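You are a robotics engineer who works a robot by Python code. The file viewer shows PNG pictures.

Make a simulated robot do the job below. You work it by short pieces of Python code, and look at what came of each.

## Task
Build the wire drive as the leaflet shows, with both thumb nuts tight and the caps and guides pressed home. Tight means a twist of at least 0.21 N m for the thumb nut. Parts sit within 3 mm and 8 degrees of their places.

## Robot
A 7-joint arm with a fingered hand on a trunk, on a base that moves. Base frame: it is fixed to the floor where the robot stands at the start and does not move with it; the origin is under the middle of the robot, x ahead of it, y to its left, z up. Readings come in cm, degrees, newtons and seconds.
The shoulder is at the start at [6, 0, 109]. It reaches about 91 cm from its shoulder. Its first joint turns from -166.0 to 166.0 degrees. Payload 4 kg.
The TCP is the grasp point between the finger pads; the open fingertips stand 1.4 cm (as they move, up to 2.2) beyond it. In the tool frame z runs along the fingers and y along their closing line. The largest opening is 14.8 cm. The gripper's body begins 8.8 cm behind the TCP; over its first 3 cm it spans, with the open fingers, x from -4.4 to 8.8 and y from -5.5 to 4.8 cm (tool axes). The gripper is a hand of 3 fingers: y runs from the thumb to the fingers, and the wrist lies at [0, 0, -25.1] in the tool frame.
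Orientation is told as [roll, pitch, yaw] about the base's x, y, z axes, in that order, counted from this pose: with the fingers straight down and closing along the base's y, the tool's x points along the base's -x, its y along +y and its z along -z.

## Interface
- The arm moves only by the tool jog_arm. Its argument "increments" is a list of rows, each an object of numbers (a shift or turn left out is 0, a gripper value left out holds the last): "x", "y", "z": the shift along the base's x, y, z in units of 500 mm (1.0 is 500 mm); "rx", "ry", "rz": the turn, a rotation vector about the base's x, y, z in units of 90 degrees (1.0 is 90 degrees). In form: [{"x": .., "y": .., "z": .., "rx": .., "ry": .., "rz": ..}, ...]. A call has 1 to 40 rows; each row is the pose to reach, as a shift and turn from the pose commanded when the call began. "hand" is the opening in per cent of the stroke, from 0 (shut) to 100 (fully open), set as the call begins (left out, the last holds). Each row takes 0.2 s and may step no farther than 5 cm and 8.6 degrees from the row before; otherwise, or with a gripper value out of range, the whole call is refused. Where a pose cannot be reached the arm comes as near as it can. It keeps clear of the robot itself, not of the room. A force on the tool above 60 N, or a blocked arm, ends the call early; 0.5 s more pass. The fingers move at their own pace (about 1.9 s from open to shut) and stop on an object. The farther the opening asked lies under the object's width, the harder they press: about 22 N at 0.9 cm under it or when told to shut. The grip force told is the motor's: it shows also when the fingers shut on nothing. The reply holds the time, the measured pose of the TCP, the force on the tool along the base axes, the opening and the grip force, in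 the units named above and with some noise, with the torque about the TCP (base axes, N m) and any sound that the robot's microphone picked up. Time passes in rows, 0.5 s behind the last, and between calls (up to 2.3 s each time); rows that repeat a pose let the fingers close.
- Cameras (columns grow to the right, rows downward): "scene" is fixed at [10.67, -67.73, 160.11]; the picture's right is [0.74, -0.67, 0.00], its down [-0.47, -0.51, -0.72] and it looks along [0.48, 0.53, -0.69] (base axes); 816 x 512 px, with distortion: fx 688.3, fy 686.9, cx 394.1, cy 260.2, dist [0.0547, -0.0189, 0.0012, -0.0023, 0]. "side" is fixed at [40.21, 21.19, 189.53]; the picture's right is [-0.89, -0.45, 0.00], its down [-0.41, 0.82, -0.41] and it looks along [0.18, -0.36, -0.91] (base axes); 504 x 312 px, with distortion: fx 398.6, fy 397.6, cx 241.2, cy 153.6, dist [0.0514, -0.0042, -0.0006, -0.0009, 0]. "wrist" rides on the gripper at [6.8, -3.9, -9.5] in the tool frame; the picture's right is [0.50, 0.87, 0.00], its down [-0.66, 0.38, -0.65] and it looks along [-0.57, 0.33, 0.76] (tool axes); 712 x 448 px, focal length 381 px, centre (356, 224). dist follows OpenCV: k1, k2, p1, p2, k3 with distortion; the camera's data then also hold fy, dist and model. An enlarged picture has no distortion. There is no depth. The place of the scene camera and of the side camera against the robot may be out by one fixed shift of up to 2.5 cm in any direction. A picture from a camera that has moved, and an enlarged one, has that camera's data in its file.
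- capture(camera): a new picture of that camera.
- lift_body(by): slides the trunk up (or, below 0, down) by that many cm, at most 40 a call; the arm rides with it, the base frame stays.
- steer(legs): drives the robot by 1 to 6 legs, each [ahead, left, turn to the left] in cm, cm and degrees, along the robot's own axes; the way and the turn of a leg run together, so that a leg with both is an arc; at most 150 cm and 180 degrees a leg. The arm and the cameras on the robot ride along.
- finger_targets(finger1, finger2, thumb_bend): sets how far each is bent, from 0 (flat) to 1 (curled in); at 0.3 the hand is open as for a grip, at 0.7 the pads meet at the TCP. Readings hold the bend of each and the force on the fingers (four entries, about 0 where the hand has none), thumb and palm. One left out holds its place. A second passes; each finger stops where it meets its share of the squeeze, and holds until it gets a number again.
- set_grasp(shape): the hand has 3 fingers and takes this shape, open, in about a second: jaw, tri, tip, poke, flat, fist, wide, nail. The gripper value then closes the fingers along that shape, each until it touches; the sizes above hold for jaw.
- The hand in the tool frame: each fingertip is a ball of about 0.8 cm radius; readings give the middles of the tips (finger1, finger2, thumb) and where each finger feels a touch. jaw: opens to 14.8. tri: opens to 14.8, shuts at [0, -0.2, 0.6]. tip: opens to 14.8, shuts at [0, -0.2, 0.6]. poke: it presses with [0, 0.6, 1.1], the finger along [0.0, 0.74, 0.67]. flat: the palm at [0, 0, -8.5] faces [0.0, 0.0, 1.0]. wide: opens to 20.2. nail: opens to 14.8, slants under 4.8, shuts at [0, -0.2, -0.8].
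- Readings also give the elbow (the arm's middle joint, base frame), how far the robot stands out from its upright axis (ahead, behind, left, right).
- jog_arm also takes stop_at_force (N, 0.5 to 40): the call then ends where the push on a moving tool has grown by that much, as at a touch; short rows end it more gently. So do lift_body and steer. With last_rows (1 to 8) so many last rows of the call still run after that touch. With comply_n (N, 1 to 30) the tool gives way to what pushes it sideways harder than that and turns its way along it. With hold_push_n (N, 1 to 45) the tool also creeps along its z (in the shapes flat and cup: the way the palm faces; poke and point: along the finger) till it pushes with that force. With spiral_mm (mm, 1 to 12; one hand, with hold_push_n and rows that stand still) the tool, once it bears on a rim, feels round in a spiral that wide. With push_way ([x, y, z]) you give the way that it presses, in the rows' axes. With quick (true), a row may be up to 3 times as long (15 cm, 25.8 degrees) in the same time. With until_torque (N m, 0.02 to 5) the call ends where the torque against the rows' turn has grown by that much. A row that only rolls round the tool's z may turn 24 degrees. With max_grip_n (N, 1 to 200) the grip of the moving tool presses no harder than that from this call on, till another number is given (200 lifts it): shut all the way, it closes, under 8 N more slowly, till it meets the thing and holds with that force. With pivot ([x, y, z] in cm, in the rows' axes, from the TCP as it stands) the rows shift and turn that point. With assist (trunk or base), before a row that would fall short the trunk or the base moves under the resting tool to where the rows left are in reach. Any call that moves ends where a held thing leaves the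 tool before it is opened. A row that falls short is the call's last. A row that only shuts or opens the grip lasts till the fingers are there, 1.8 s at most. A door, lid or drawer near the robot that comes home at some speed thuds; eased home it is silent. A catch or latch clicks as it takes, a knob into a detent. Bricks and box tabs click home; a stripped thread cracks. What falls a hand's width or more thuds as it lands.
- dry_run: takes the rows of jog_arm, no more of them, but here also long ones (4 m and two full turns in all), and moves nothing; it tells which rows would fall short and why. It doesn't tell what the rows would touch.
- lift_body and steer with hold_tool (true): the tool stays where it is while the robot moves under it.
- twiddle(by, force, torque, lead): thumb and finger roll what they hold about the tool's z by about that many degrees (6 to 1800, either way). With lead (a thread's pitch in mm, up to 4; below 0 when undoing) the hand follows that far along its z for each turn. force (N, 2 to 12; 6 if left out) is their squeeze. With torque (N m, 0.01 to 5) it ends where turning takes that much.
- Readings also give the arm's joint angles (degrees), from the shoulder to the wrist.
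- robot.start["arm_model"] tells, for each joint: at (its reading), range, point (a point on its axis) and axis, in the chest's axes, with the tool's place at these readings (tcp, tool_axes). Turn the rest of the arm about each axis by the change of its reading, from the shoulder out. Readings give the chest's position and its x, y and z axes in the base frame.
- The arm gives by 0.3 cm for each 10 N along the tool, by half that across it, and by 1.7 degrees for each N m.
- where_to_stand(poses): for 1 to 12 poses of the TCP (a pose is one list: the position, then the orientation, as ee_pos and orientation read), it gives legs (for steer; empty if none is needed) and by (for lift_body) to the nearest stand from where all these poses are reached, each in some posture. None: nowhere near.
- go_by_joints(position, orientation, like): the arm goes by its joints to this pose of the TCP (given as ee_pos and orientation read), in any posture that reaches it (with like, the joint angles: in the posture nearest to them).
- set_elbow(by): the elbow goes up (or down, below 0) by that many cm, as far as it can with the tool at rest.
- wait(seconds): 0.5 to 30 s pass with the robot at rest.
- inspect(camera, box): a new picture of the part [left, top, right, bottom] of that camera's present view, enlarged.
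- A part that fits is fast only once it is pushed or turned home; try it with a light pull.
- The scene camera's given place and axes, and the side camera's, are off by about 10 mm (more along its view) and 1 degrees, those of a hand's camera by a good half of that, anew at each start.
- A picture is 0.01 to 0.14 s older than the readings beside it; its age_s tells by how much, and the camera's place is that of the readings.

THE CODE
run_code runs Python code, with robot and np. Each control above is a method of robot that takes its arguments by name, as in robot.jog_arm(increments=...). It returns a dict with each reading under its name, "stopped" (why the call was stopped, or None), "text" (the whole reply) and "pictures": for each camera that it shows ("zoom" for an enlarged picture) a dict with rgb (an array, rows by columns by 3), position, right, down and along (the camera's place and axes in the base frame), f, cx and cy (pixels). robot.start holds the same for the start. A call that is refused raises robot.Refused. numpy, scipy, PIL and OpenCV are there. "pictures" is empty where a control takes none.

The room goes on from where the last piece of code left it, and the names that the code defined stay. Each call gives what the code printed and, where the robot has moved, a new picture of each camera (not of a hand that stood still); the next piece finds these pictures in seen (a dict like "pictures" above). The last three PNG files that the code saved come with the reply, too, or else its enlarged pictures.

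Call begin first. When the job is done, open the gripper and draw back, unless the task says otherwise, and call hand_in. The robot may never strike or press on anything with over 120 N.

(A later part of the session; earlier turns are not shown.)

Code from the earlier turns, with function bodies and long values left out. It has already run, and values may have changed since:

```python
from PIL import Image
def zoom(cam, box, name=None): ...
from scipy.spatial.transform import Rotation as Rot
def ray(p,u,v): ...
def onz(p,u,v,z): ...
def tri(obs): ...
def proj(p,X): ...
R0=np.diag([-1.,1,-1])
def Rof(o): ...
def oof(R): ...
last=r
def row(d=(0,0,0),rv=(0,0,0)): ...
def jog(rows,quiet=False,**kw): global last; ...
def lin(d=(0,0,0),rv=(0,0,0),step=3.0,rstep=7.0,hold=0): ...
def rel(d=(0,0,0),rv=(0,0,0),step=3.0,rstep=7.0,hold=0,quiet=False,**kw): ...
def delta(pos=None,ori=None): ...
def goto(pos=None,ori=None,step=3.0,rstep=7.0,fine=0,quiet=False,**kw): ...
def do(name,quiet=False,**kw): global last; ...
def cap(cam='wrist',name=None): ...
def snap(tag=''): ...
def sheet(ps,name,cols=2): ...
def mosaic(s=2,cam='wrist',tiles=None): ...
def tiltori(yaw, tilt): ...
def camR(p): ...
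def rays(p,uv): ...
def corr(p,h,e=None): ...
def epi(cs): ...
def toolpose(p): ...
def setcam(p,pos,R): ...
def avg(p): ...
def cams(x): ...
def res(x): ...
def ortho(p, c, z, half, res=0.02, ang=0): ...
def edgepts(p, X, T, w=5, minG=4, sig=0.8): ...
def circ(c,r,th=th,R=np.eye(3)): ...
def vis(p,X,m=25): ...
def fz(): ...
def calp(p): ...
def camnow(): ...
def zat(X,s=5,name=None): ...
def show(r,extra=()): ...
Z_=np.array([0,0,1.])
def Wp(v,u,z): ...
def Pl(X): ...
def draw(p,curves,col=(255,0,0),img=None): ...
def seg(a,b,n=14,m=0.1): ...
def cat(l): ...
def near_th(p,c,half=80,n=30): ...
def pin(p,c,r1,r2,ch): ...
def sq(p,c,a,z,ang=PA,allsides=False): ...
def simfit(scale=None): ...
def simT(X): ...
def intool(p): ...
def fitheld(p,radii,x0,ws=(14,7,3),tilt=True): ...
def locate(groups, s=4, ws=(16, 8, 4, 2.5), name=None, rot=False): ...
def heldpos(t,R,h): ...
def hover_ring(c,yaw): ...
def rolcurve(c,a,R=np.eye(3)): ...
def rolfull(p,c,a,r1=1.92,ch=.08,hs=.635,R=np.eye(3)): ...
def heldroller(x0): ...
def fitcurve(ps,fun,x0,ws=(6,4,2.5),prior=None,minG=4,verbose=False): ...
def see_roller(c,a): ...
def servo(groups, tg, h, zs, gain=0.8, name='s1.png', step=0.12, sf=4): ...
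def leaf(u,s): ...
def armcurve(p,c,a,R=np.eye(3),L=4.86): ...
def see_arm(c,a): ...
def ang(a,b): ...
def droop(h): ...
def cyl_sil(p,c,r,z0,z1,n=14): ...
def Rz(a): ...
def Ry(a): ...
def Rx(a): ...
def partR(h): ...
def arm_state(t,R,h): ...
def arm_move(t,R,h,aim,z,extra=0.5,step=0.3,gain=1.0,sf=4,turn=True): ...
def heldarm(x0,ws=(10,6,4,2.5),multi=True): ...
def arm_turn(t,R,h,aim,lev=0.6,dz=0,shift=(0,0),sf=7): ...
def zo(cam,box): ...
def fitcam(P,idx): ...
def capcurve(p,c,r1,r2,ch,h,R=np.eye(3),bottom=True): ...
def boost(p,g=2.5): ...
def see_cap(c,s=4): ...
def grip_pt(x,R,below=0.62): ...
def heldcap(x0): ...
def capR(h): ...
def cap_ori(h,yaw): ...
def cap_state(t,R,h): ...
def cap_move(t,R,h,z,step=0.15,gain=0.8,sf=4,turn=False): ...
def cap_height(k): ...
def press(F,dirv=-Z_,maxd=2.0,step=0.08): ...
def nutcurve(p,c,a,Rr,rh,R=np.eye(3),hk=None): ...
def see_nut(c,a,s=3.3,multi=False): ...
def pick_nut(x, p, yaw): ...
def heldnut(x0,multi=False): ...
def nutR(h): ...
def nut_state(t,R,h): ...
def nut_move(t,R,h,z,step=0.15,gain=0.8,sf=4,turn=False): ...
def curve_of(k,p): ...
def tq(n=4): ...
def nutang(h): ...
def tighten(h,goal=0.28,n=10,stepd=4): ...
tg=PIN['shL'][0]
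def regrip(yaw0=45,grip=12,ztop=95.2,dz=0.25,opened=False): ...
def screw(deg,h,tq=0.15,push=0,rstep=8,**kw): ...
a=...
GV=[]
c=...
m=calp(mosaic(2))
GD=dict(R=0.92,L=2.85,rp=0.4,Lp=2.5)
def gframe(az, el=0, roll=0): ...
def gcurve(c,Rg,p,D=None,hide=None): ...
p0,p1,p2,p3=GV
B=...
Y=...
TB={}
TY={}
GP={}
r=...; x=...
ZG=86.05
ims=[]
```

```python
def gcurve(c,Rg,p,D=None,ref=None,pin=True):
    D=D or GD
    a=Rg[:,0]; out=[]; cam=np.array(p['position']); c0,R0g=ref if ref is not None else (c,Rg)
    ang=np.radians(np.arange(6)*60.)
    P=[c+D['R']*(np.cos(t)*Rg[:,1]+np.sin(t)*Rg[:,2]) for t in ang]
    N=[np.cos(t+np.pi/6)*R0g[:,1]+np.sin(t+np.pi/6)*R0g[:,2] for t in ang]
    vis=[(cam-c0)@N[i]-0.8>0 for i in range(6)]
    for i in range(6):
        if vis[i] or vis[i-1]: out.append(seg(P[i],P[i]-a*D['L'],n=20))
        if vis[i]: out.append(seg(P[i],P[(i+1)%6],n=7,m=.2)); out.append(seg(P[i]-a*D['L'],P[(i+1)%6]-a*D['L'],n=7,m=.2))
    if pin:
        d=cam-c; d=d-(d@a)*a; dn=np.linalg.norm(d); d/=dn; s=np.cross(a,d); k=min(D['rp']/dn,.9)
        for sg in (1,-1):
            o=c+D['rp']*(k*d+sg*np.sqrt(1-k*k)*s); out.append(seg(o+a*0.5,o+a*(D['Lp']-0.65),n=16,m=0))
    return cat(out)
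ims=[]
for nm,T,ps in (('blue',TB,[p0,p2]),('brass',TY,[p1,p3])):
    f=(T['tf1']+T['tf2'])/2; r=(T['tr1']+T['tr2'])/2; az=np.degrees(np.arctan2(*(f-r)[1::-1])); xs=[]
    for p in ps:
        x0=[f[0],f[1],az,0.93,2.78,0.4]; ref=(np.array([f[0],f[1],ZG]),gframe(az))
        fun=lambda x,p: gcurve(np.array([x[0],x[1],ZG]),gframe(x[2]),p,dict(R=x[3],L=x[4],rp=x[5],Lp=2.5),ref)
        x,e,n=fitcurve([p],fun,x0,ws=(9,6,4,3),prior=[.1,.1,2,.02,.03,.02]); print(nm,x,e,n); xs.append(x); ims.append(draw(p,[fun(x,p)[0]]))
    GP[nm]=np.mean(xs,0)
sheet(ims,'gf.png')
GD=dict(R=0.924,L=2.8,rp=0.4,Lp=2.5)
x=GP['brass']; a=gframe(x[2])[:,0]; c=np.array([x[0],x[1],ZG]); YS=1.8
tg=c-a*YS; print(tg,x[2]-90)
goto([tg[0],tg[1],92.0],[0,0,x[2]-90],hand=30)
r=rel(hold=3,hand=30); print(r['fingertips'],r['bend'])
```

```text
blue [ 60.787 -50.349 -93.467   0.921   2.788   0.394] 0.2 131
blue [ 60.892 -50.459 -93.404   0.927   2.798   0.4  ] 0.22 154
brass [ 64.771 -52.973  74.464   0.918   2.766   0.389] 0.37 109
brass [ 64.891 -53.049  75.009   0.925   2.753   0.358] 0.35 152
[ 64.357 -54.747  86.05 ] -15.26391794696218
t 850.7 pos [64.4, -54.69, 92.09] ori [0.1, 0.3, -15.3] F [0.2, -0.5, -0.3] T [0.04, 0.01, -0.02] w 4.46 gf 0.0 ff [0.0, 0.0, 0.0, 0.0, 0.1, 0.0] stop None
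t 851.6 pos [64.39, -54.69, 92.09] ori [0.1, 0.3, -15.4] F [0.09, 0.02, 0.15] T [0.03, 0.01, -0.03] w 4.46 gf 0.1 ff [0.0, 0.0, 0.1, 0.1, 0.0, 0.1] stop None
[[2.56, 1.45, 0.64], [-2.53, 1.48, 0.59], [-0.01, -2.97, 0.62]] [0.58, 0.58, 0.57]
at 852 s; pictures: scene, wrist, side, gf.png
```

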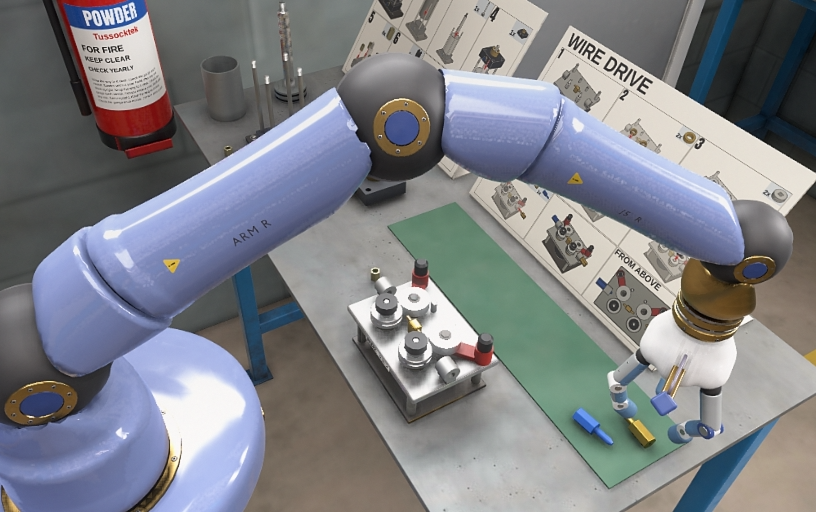

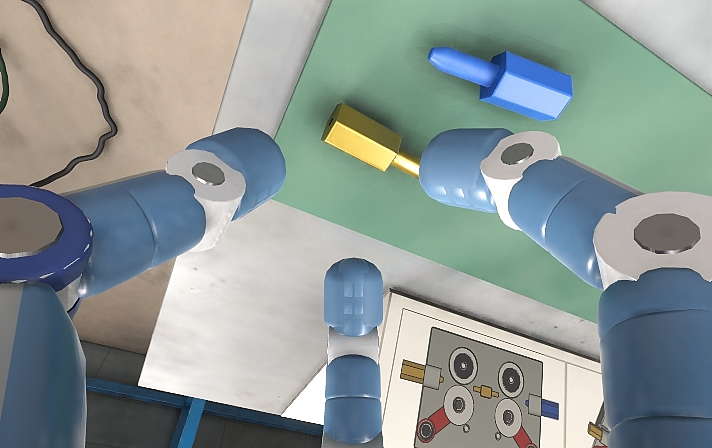

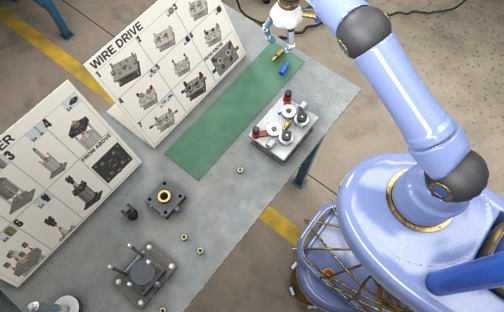

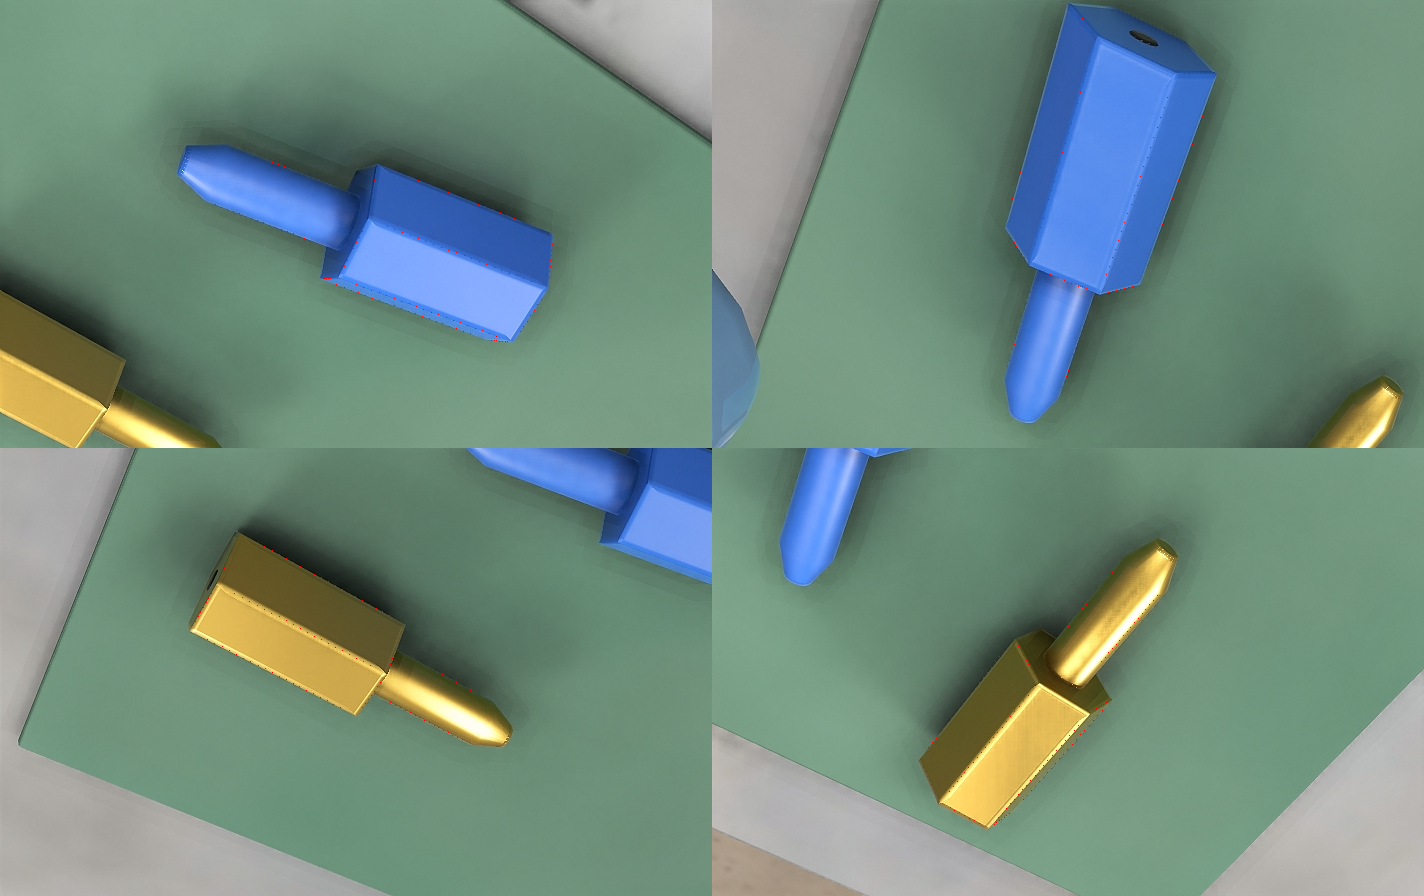

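```python
def see_guide(x0,s=3,name='z.png',ws=(14,8,4,3)):
    # guide lying on the mat: x0=(x,y,az) of the shoulder
    c=np.array([x0[0],x0[1],ZG]); Rg=gframe(x0[2]); p=zat(c-Rg[:,0]*1.0,s)
    fun=lambda x,p: gcurve(np.array([x[0],x[1],ZG]),gframe(x[2]),p,None,(c,Rg),pin=False)
    x,e,n=fitcurve([p],fun,x0[:3],ws=ws,prior=[.1,.1,1])
    Image.fromarray(draw(p,[fun(x,p)[0]])).save(name)
    h=(p['R']@R0).T@(np.array([x[0],x[1],ZG])-p['t'])
    print('guide',x,e,n,'in tool',h,'az rel',(x[2]-90-oof(p['R'])[2]+180)%360-180)
    return x,p
goto([tg[0],tg[1],88.6],[0,0,GP['brass'][2]-90],step=1.5,hand=26)
rel(hold=2,quiet=True)
xg,p=see_guide(GP['brass'])
```

```text
t 852.8 pos [64.05, -54.81, 88.54] ori [0.0, 0.0, -15.1] F [-0.5, -0.3, -0.9] T [-0.03, 0.0, -0.01] w 3.74 gf 0.0 ff [0.0, 0.0, 0.0, 0.0, 0.0, 0.1] stop None
guide [ 64.768 -53.113  74.404] 0.3 75 in tool [ 0.199  1.844 -2.479] az rel -0.4578573895026352
at 853 s; pictures: scene, wrist, side, z.png
```

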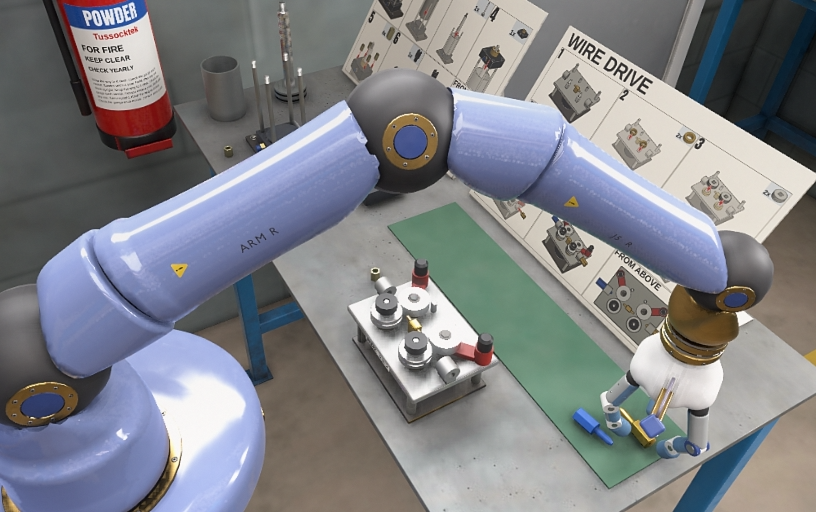

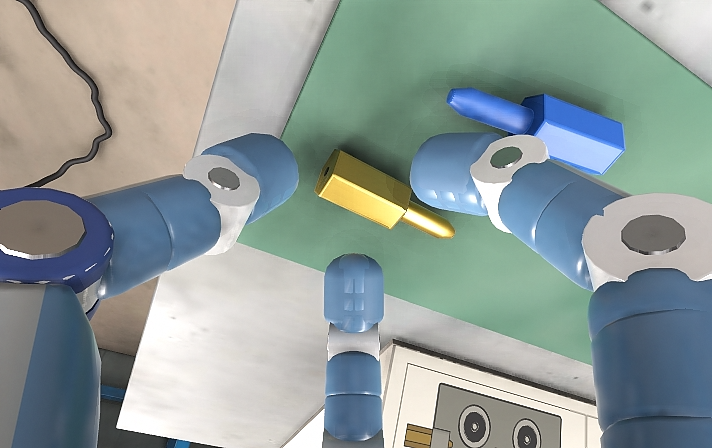

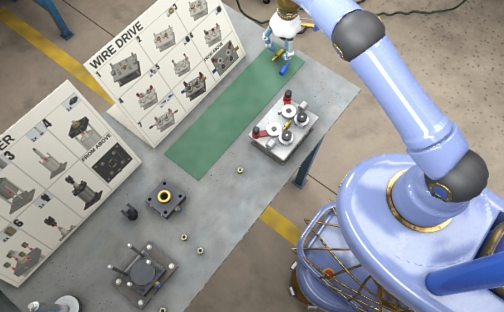

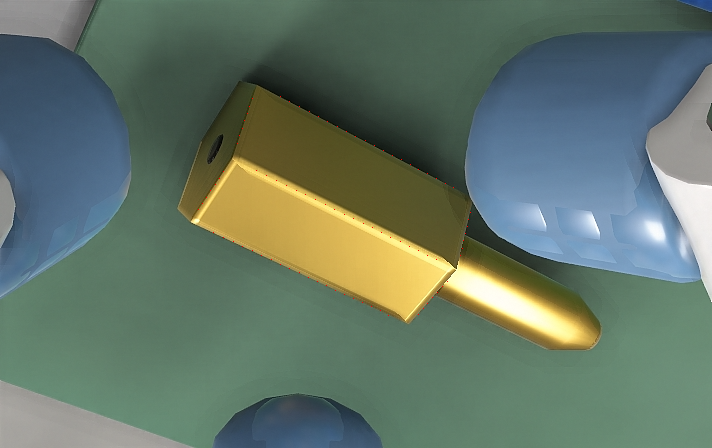

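```python
Rt=p['R']@R0
rel(Rt@np.array([0.2,0.04,0])+np.array([0,0,-1.2]),rv=(0,0,-0.45),step=0.4,hold=2,stop_at_force=4,hand=24)
xg,p=see_guide(xg)
```

```text
t 854.8 pos [64.36, -54.87, 87.42] ori [-0.1, -0.1, -15.5] F [0.25, -0.36, 0.15] T [-0.01, 0.02, -0.01] w 3.44 gf 0.1 ff [0.0, 0.0, 0.0, 0.0, 0.0, 0.0] stop None
guide [ 64.852 -53.088  74.743] 0.31 83 in tool [ 0.002  1.853 -1.349] az rel 0.24449699768445043
at 855 s; pictures: scene, wrist, side, z.png
```

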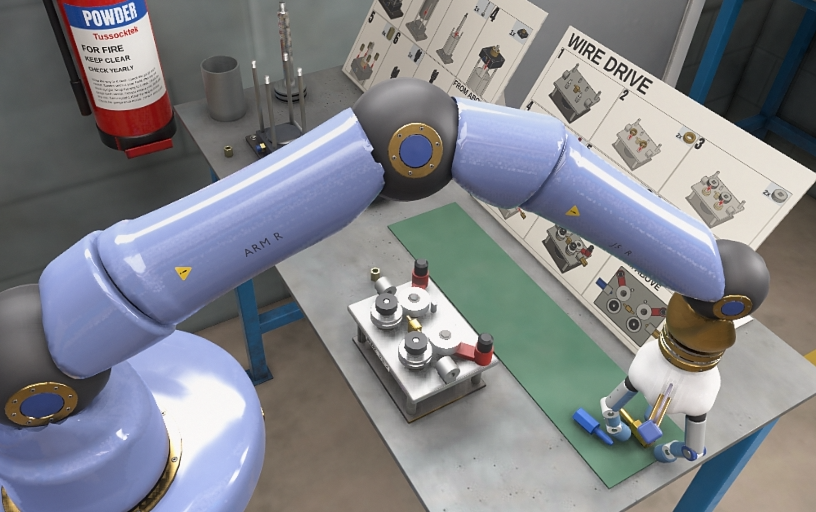

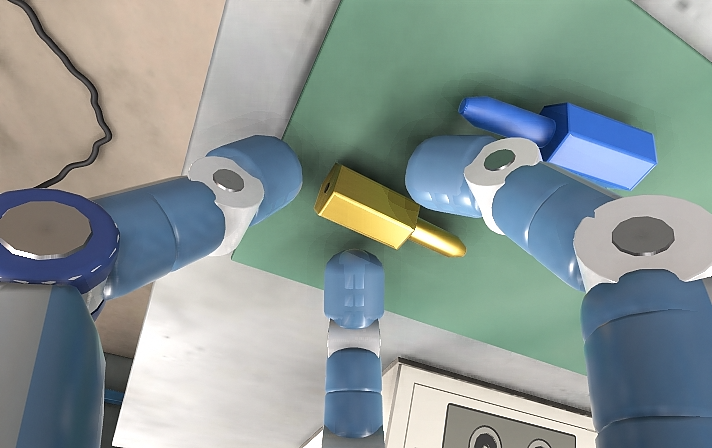

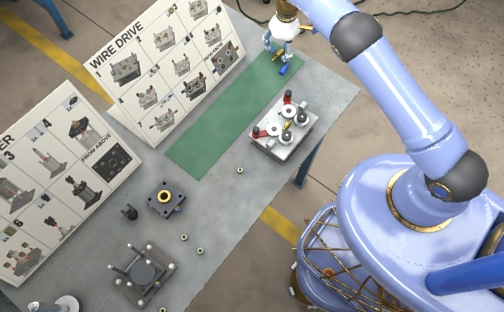

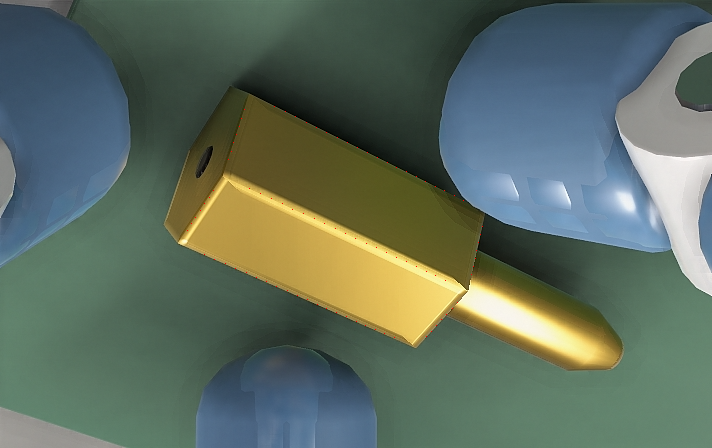

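```python
rel((0,0,-0.55),step=0.1,hold=2,stop_at_force=3.5)
xg,p=see_guide(xg)
r=rel(hold=8,hand=0,max_grip_n=6); print(r['fingertips'],r['bend'])
p=zat(p['t']+p['R']@R0@np.array([0,1.5,-0.8]),2.6,'z2.png')
```

```text
t 856.7 pos [64.48, -54.92, 86.9] ori [-0.1, -0.1, -15.5] F [-0.28, -0.03, 0.08] T [0.0, -0.01, 0.01] w 3.44 gf 0.0 ff [0.1, 0.0, 0.0, 0.0, 0.0, 0.0] stop None
guide [ 64.862 -53.086  74.814] 0.43 87 in tool [-0.097  1.913 -0.849] az rel 0.32351337882360554
t 859.6 pos [64.49, -54.92, 86.92] ori [0.0, -0.1, -15.5] F [-0.07, 0.14, 0.46] T [-0.01, -0.02, -0.03] w 1.61 gf 5.5 ff [5.5, 6.0, 0.1, 0.1, 4.8, 0.0] stop None
   >> touch: [[1.0, 0.78, 0.84], [-0.88, 0.85, 0.72], [-0.09, -0.93, 0.6]]
[[1.48, 0.81, 0.64], [-1.42, 0.76, 0.58], [0.05, -1.46, 0.59]] [0.65, 0.66, 0.66]
at 860 s; pictures: scene, wrist, side, z.png, z2.png
```

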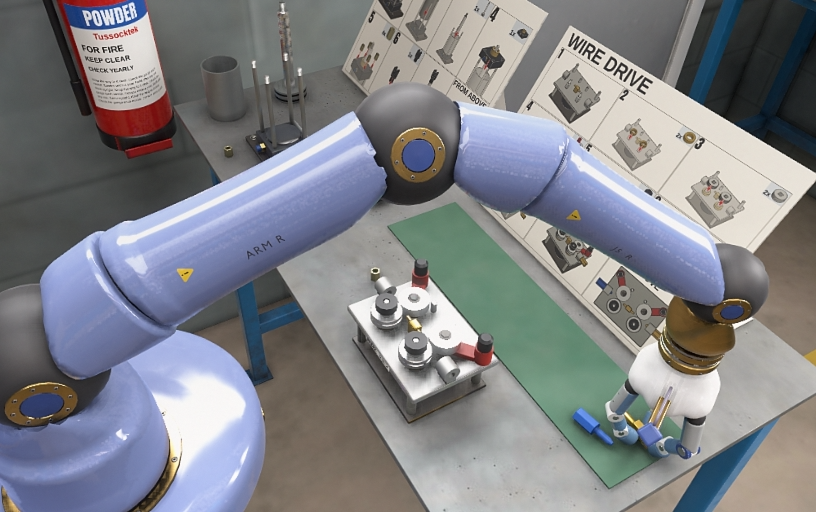

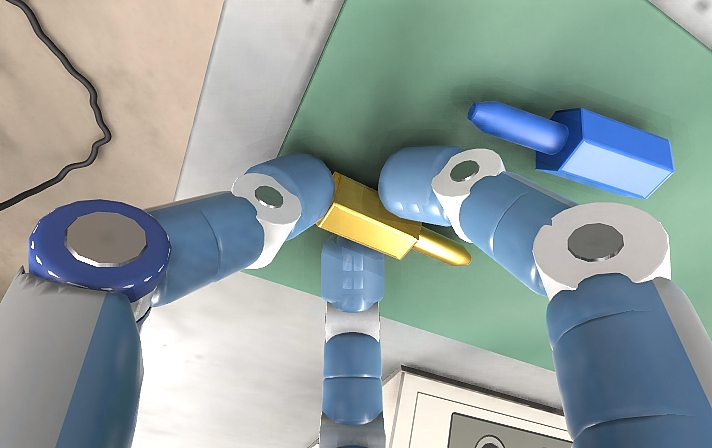

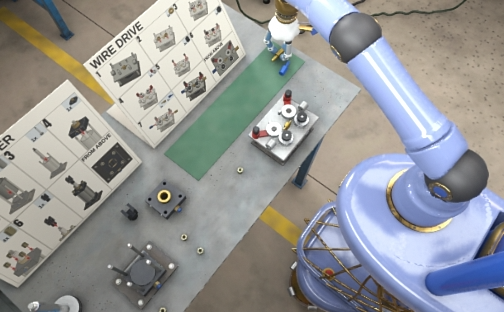

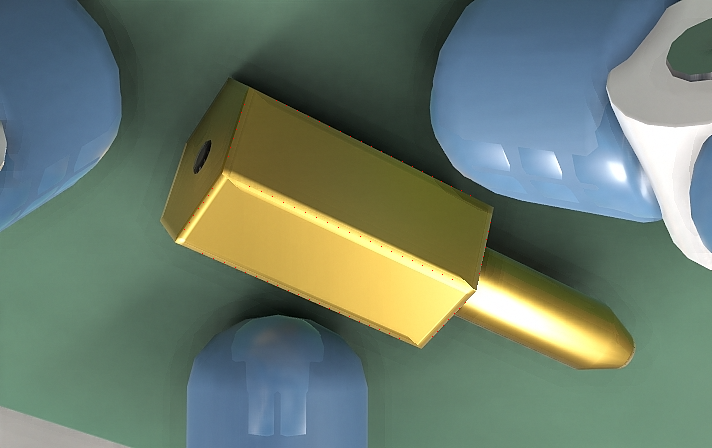

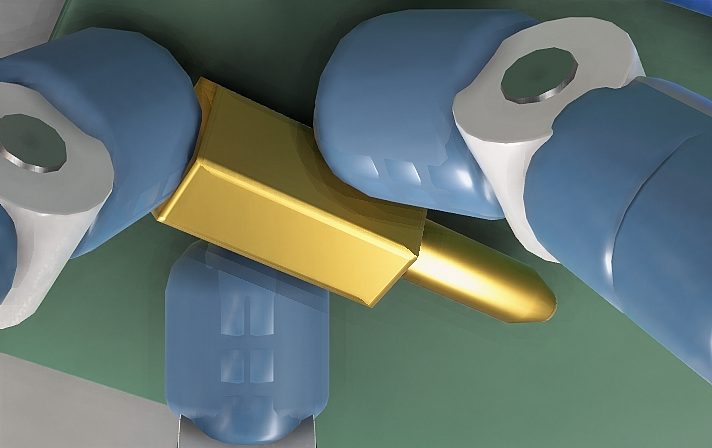

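```python
def gcurve2(c,Rg,p,ref):
    # held guide: hex edges not hidden by fingers, pin outline and tip
    D=GD; a=Rg[:,0]; cam=np.array(p['position']); out=[]
    P=[c+D['R']*(np.cos(t)*Rg[:,1]+np.sin(t)*Rg[:,2]) for t in np.radians(np.arange(6)*60.)]
    L=D['L']
    out.append(seg(P[0]-a*1.9,P[0]-a*L,n=10)); out.append(seg(P[0],P[0]-a*0.3,n=3))
    out.append(seg(P[1],P[1]-a*L,n=20)); out.append(seg(P[2],P[2]-a*L,n=20))
    for i in (0,1):
        out.append(seg(P[i],P[i+1],n=8,m=.2)); out.append(seg(P[i]-a*L,P[i+1]-a*L,n=8,m=.2))
    d=cam-c; d=d-(d@a)*a; dn=np.linalg.norm(d); d/=dn; s=np.cross(a,d); k=min(D['rp']/dn,.9)
    for sg in (1,-1):
        o=c+D['rp']*(k*d+sg*np.sqrt(1-k*k)*s); out.append(seg(o+a*0.5,o+a*(D['Lp']-0.65),n=20,m=0))
    return cat(out)
def held_guide(h0,name='h.png',ws=(14,8,5,3),prior=(.1,.1,.1,2,2,4)):
    # h: shoulder centre in the upright tool frame, az, el, roll
    cn=camnow(); t,R=toolpose(dict(ee=np.array(last['ee_pos']),ori=np.array(last['orientation']))) if False else (np.array(last['ee_pos']),Rof(last['orientation']))
    p=zat(t+R@R0@np.array([0,1.5,-0.8]),2.6); q=intool(p)
    fun=lambda x,p: gcurve2(x[:3],gframe(*x[3:]),p,None)
    x,e,n=fitcurve([q],fun,h0,ws=ws,prior=prior)
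    Image.fromarray(draw(q,[fun(x,q)[0]])).save(name)
    print('held',x,e,n,'tip',x[:3]+gframe(*x[3:])[:,0]*2.5); return x
hg=held_guide([0,1.9,-0.85,90,0,0],name='h0.png')
rel((0,0,0.8),step=0.2,hold=1)
r=rel(hold=5,hand=0,max_grip_n=10); print(r['fingertips'],r['bend'])
hg=held_guide(hg)
```

```text
held [-0.012  1.799 -0.89  89.745 -3.262 -4.499] 0.33 115 tip [-0.001  4.295 -1.032]
t 861.1 pos [64.52, -54.86, 87.66] ori [-0.1, -0.1, -15.5] F [-0.7, 0.6, 0.3] T [0.01, 0.0, 0.04] w 1.57 gf 5.7 ff [5.0, 4.6, 0.1, 0.0, 2.6, 0.0] stop None
   >> touch: [[0.86, 0.66, 0.87], [-0.76, 0.74, 0.92], [0.02, -0.72, 0.64]]
t 862.4 pos [64.52, -54.86, 87.66] ori [0.0, -0.1, -15.5] F [-0.39, 0.01, -0.01] T [0.04, -0.01, 0.04] w 1.56 gf 9.6 ff [7.8, 7.5, 0.0, 0.0, 5.6, 0.0] stop None
   >> touch: [[0.8, 0.6, 0.79], [-0.85, 0.61, 0.79], [-0.01, -0.72, 0.63]]
[[1.27, 0.69, 0.54], [-1.16, 0.74, 0.54], [-0.01, -1.35, 0.37]] [0.67, 0.67, 0.66]
held [  0.034   1.645  -0.918  85.927 -14.327 -17.987] 0.71 61 tip [ 0.206  4.061 -1.537]
at 862 s; pictures: scene, wrist, side, h0.png, h.png
```

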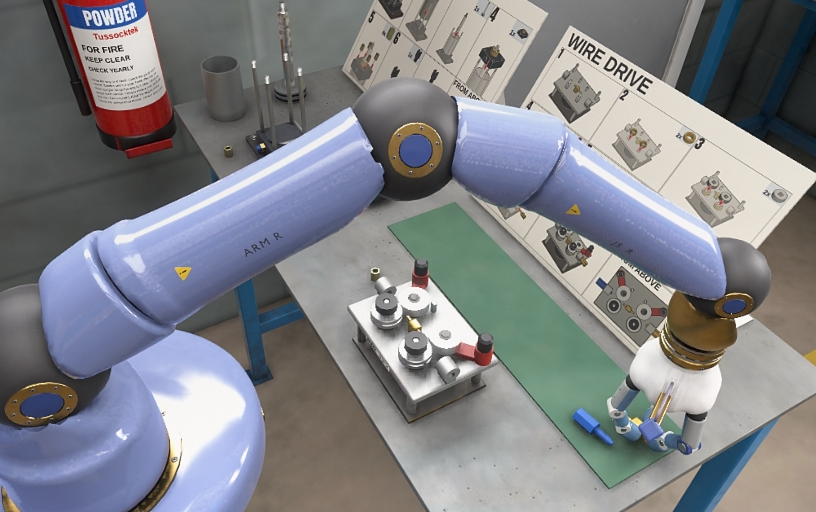

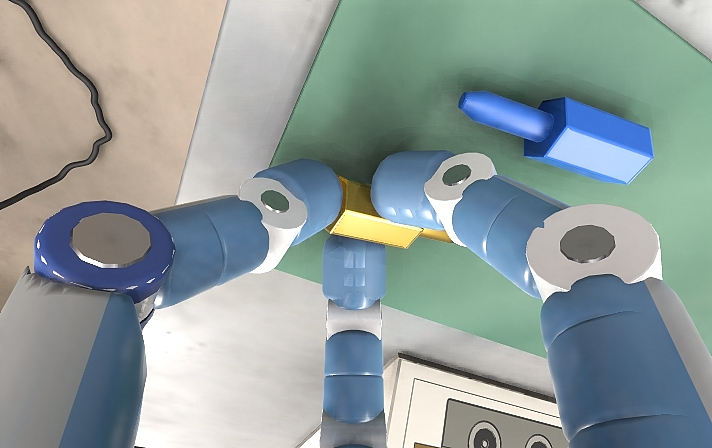

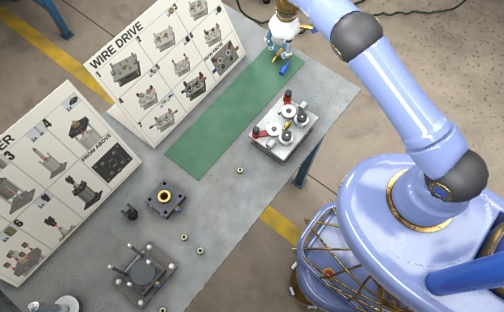

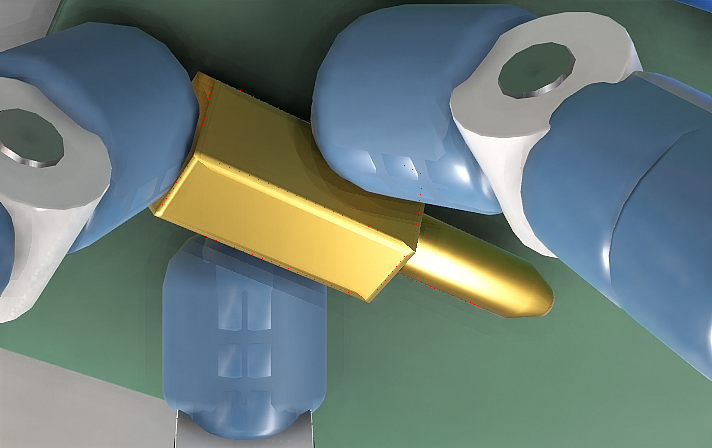

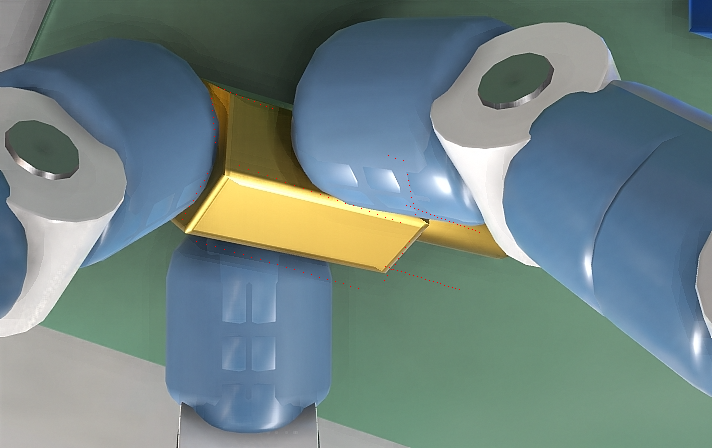

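```python
rel(hold=3,hand=0,max_grip_n=4)
rel((0,0,-0.72),step=0.08,hold=2,stop_at_force=3.5)
pa=zat(np.array(last['ee_pos'])+Rof(last['orientation'])@R0@np.array([0,1.5,-0.8]),2.6)
rel(hold=5,hand=26)
pb=zat(np.array(last['ee_pos'])+Rof(last['orientation'])@R0@np.array([0,1.5,-0.8]),2.6)
sheet([pa,pb],'s.png')
```

```text
t 863.3 pos [64.52, -54.86, 87.65] ori [0.0, -0.1, -15.5] F [0.09, -0.08, -0.14] T [0.02, -0.02, 0.02] w 1.58 gf 3.9 ff [3.9, 3.8, 0.0, 0.0, 1.4, 0.0] stop None
   >> touch: [[0.76, 0.7, 0.96], [-0.84, 0.5, 0.93], [-0.07, -0.71, 0.69]]
t 865.2 pos [64.42, -54.98, 87.3] ori [0.0, -0.1, -15.5] F [-1.5, -1.2, 1.9] T [0.03, -0.01, 0.01] w 1.57 gf 3.9 ff [4.1, 3.8, 0.0, 0.0, 1.3, 0.1] stop stopped in row 7: the force on the tool changed by as much as was asked; the commanded pose now lies on the row's line, as far along as the tool got
   >> touch: [[0.77, 0.73, 0.95], [-0.76, 0.55, 0.81], [0.02, -0.78, 0.58]]
   >> stopped in row 7: the force on the tool changed by as much as was asked; the commanded pose now lies on the row's line, as far along as the tool got
t 867.6 pos [64.41, -54.84, 87.26] ori [-0.1, -0.1, -15.5] F [0.0, -0.45, 0.19] T [0.0, -0.02, 0.0] w 3.9 gf 0.0 ff [0.1, 0.0, 0.0, 0.0, 0.0, 0.1] stop None
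at 868 s; pictures: scene, wrist, side, s.png
```

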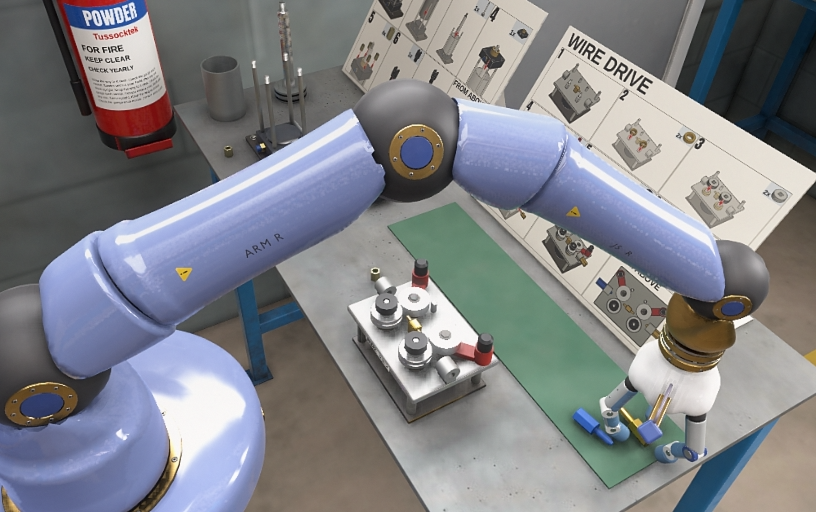

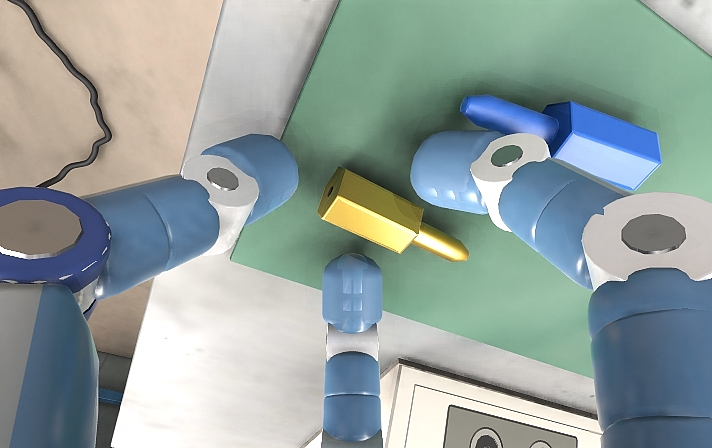

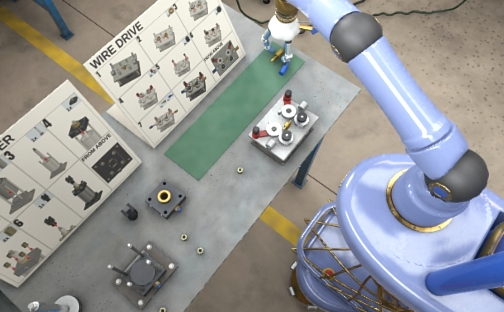

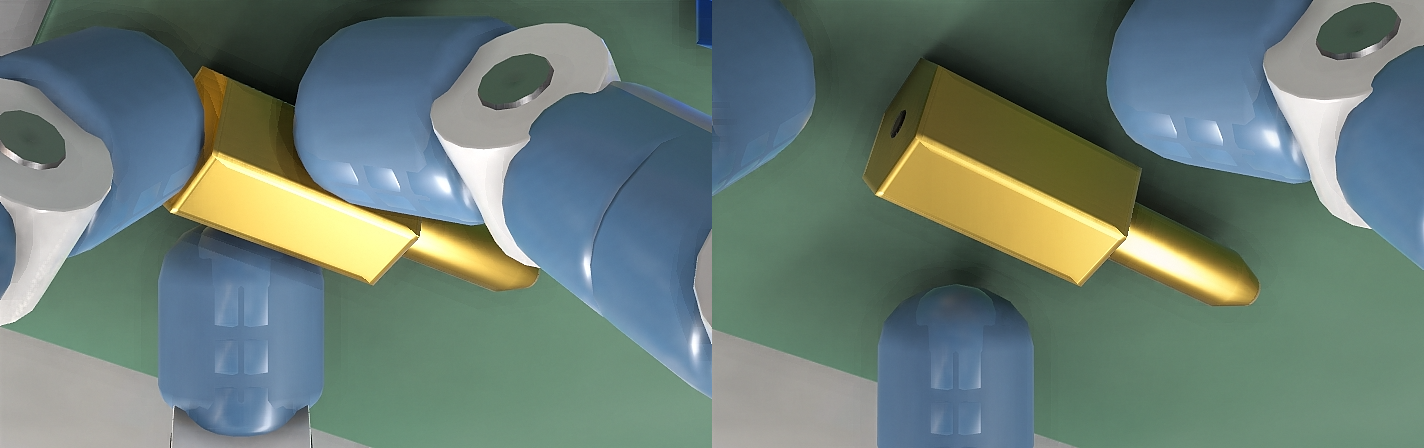

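```python
xg,p=see_guide(xg)
rel((0,0,5),step=1.5,quiet=True)
a=gframe(xg[2])[:,0]; s=np.cross(Z_,a); cb=np.array([xg[0],xg[1],ZG])-a*1.4
tg=cb-s*1.2
goto([tg[0],tg[1],92.3],[0,0,xg[2]-180])
for b in (0.66,0.69,0.70):
    r=do('finger_targets',finger1=b,finger2=b,thumb_bend=0.55); print(r['fingertips'],r['bend'])
```

```text
guide [ 64.946 -52.933  74.249] 0.17 88 in tool [ 0.011  1.962 -1.216] az rel -0.25754563237671846
t 872.0 pos [65.77, -54.78, 92.28] ori [0.0, -0.2, -105.9] F [0.0, 0.2, -0.6] T [-0.01, 0.01, -0.06] w 3.9 gf 0.0 ff [0.0, 0.0, 0.0, 0.0, 0.1, 0.0] stop None
t 873.3 pos [65.77, -54.79, 92.28] ori [0.0, -0.2, -105.8] F [-0.15, 0.05, 0.0] T [0.02, 0.03, 0.01] w 3.64 gf 0.0 ff [0.0, 0.0, 0.0, 0.0, 0.1, 0.0] stop None
[[2.03, 1.1, 0.56], [-2.01, 1.12, 0.65], [-0.02, -3.59, 0.58]] [0.62, 0.62, 0.54]
t 874.5 pos [65.77, -54.78, 92.28] ori [0.0, -0.2, -105.8] F [-0.11, 0.0, 0.18] T [0.0, -0.01, 0.0] w 3.17 gf 0.0 ff [0.0, 0.0, 0.0, 0.1, 0.1, 0.1] stop None
[[1.5, 0.79, 0.62], [-1.37, 0.8, 0.57], [-0.02, -3.59, 0.58]] [0.65, 0.65, 0.54]
t 875.7 pos [65.77, -54.79, 92.28] ori [0.0, -0.2, -105.8] F [0.12, 0.04, -0.15] T [0.02, 0.02, 0.01] w 2.73 gf 0.1 ff [0.0, 0.0, 0.0, 0.1, 0.0, 0.0] stop None
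[[1.05, 0.66, 0.61], [-0.93, 0.46, 0.57], [-0.02, -3.59, 0.58]] [0.68, 0.69, 0.54]
at 876 s; pictures: scene, wrist, side, z.png
```

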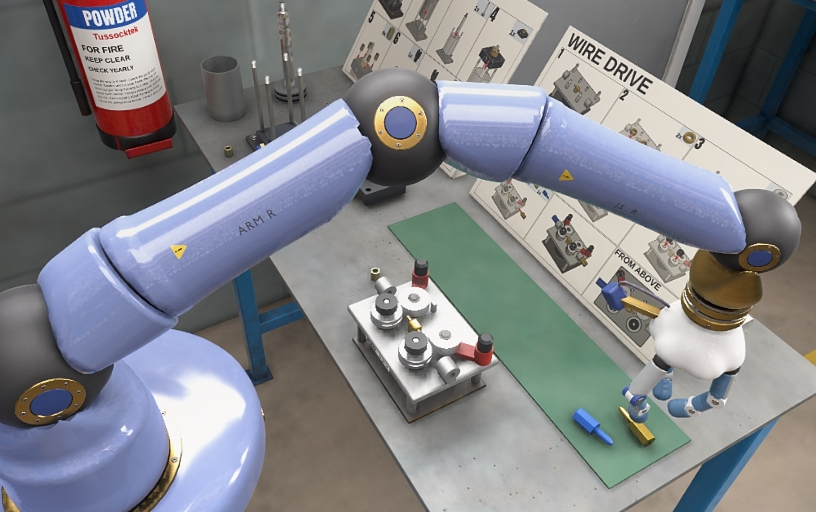

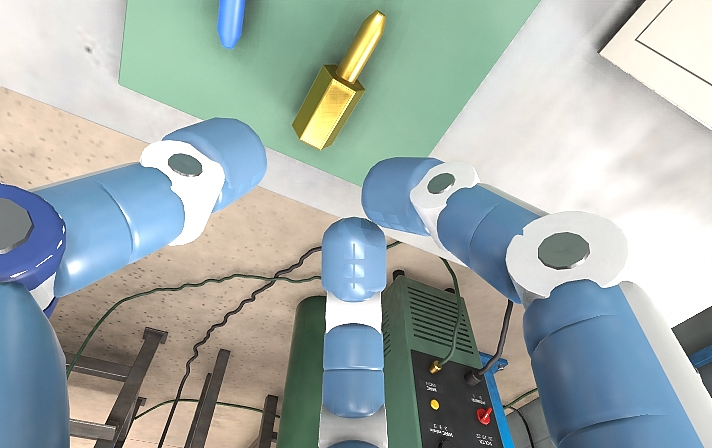

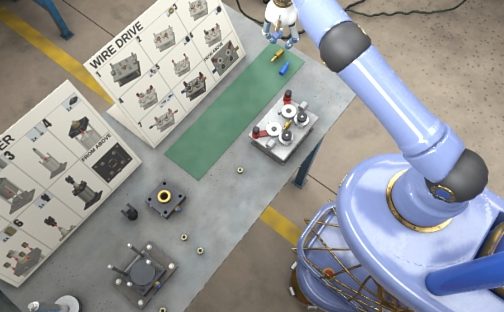

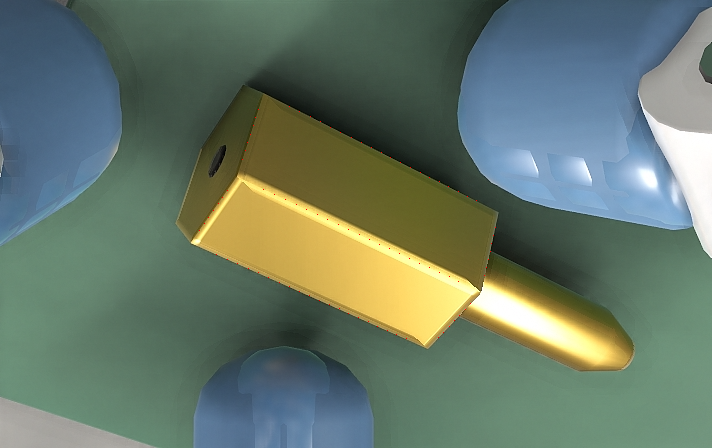

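```python
r=do('finger_targets',finger1=0.695,finger2=0.695,thumb_bend=0.56); print(r['fingertips'],r['bend'])
r=do('wait',seconds=1); print(r['fingertips'],r['bend'])
goto([tg[0],tg[1],88.7],[0,0,xg[2]-180],step=1.0)
r=rel(hold=2,quiet=True); print(r['fingertips'],r['bend'])
xg,p=see_guide(xg)
```

```text
t 876.6 pos [65.78, -54.78, 92.28] ori [0.0, -0.2, -105.8] F [-0.06, 0.11, 0.07] T [-0.05, -0.02, -0.02] w 2.47 gf 0.2 ff [0.1, 0.0, 0.1, 0.1, 0.1, 0.0] stop None
[[0.8, 0.5, 0.57], [-0.89, 0.53, 0.57], [0.01, -3.39, 0.64]] [0.69, 0.69, 0.55]
t 877.6 pos [65.77, -54.79, 92.28] ori [0.0, -0.2, -105.8] F [-0.12, -0.26, 0.23] T [0.01, 0.0, 0.01] w 2.47 gf 0.0 ff [0.0, 0.0, 0.0, 0.1, 0.1, 0.0] stop None
[[0.8, 0.5, 0.57], [-0.89, 0.53, 0.57], [0.01, -3.39, 0.64]] [0.69, 0.69, 0.55]
t 878.8 pos [65.79, -54.56, 88.64] ori [0.0, -0.2, -105.7] F [-0.8, -0.8, -0.1] T [-0.02, 0.0, 0.0] w 2.47 gf 0.0 ff [0.0, 0.0, 0.1, 0.0, 0.1, 0.1] stop None
[[0.8, 0.5, 0.57], [-0.89, 0.53, 0.57], [0.01, -3.39, 0.64]] [0.69, 0.69, 0.55]
guide [ 64.953 -52.87   73.946] 0.33 111 in tool [-1.409 -1.261 -2.641] az rel 89.72544840910427
at 880 s; pictures: scene, wrist, side, z.png
```

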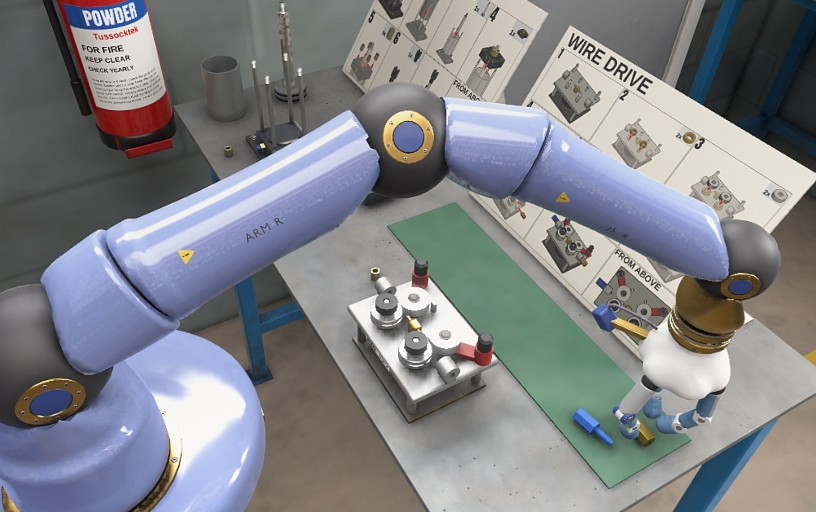

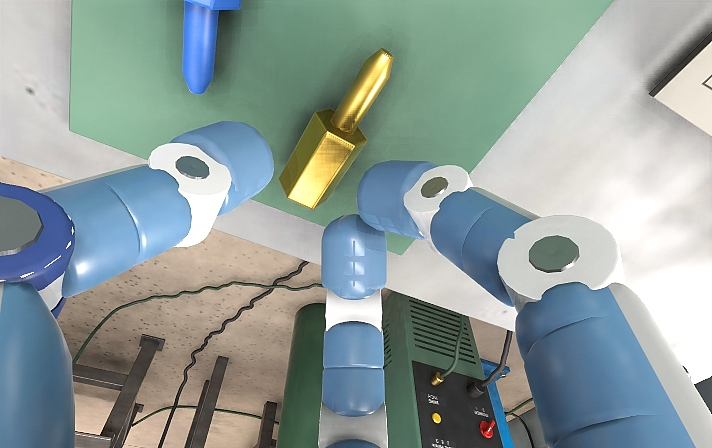

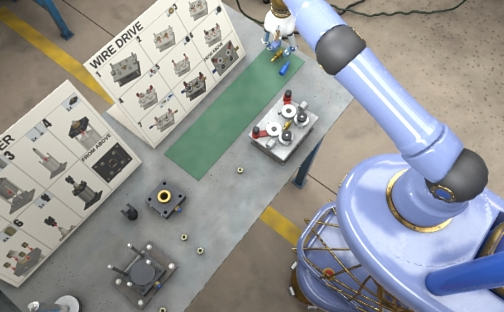

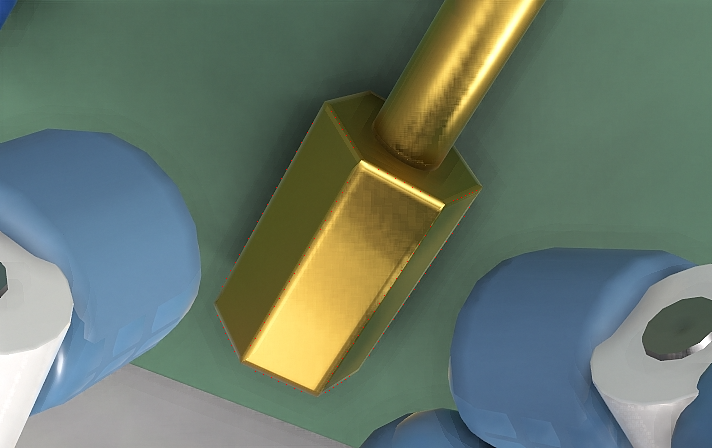

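```python
Rt=p['R']@R0
rel(Rt@np.array([0.1,0.08,0])+np.array([0,0,-1.2]),rv=(0,0,-0.2),step=0.2,hold=2,stop_at_force=3.5)
xg,p=see_guide(xg)
```

```text
t 881.5 pos [65.83, -54.78, 87.59] ori [0.0, -0.2, -105.7] F [-0.22, -0.64, 0.28] T [-0.02, 0.0, 0.03] w 2.47 gf 0.0 ff [0.0, 0.1, 0.0, 0.0, 0.1, 0.0] stop None
guide [ 64.955 -52.979  73.634] 0.61 115 in tool [-1.486 -1.309 -1.561] az rel 89.34455076035579
at 882 s; pictures: scene, wrist, side, z.png
```

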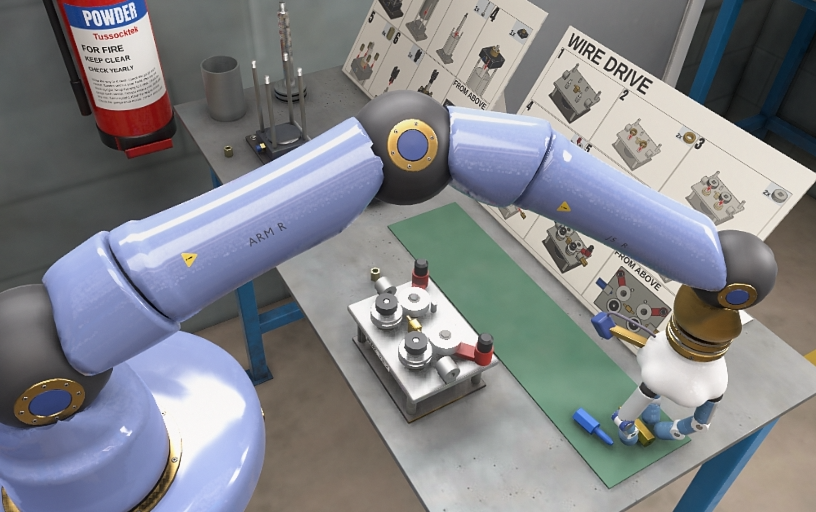

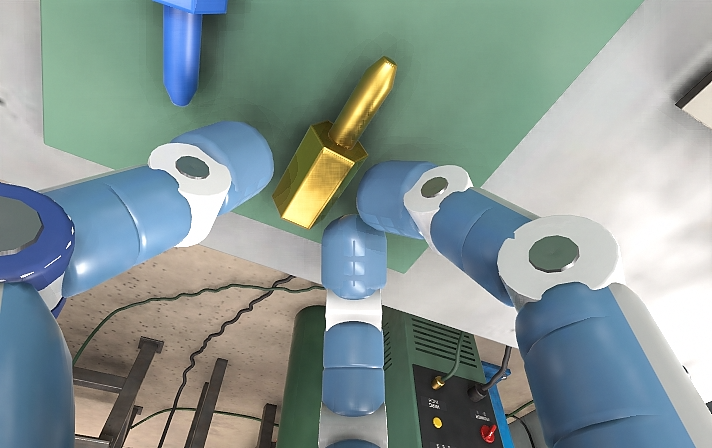

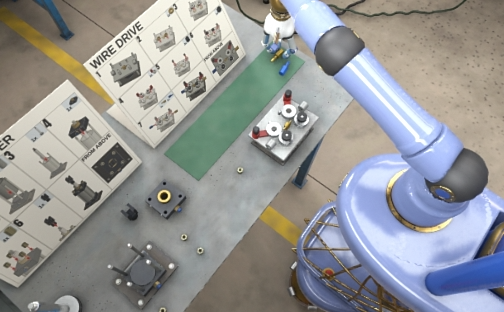

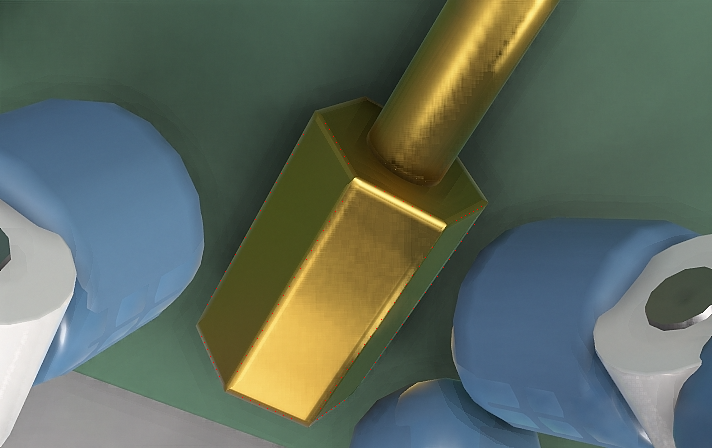

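```python
rel(Rt@np.array([0,-0.12,0])+np.array([0,0,-0.78]),step=0.08,hold=2,stop_at_force=3.5,max_grip_n=6)
xg,p=see_guide(xg)
r=do('finger_targets',thumb_bend=0.68); print(r['fingertips'],r['bend'])
r=do('wait',seconds=1.0); print(r['fingertips'],r['bend'])
p=zat(p['t']+Rt@np.array([-1.0,-1.1,-0.8]),2.2,'z2.png')
```

```text
t 884.1 pos [65.83, -54.78, 86.88] ori [0.0, -0.2, -105.7] F [-0.06, 0.06, 0.19] T [0.03, -0.02, 0.01] w 2.46 gf 0.1 ff [0.1, 0.1, 0.0, 0.1, 0.0, 0.0] stop None
guide [ 65.027 -53.     73.851] 0.73 118 in tool [-1.545 -1.271 -0.846] az rel 89.54859169136472
t 885.4 pos [65.67, -54.7, 87.11] ori [-0.3, 0.0, -106.1] F [-0.67, -0.01, 1.81] T [0.02, 0.23, 0.01] w 2.17 gf 3.3 ff [0.1, 0.0, 0.0, 0.0, 5.5, 0.0] stop None
   >> touch: [-, -, [0.0, -3.35, 1.84]]
[[0.89, 0.46, 0.6], [-0.89, 0.53, 0.57], [0.09, -3.03, 0.88]] [0.69, 0.69, 0.61]
t 886.4 pos [65.63, -54.78, 87.19] ori [-0.5, 0.0, -106.1] F [-2.78, 1.18, 6.07] T [0.11, 0.26, 0.01] w 2.09 gf 3.0 ff [0.1, 0.0, 0.1, 0.0, 6.7, 0.0] stop None
   >> touch: [-, -, [0.03, -3.28, 1.88]]
[[0.89, 0.46, 0.6], [-0.89, 0.53, 0.57], [0.07, -2.95, 0.94]] [0.69, 0.69, 0.63]
at 886 s; pictures: scene, wrist, side, z.png, z2.png
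```

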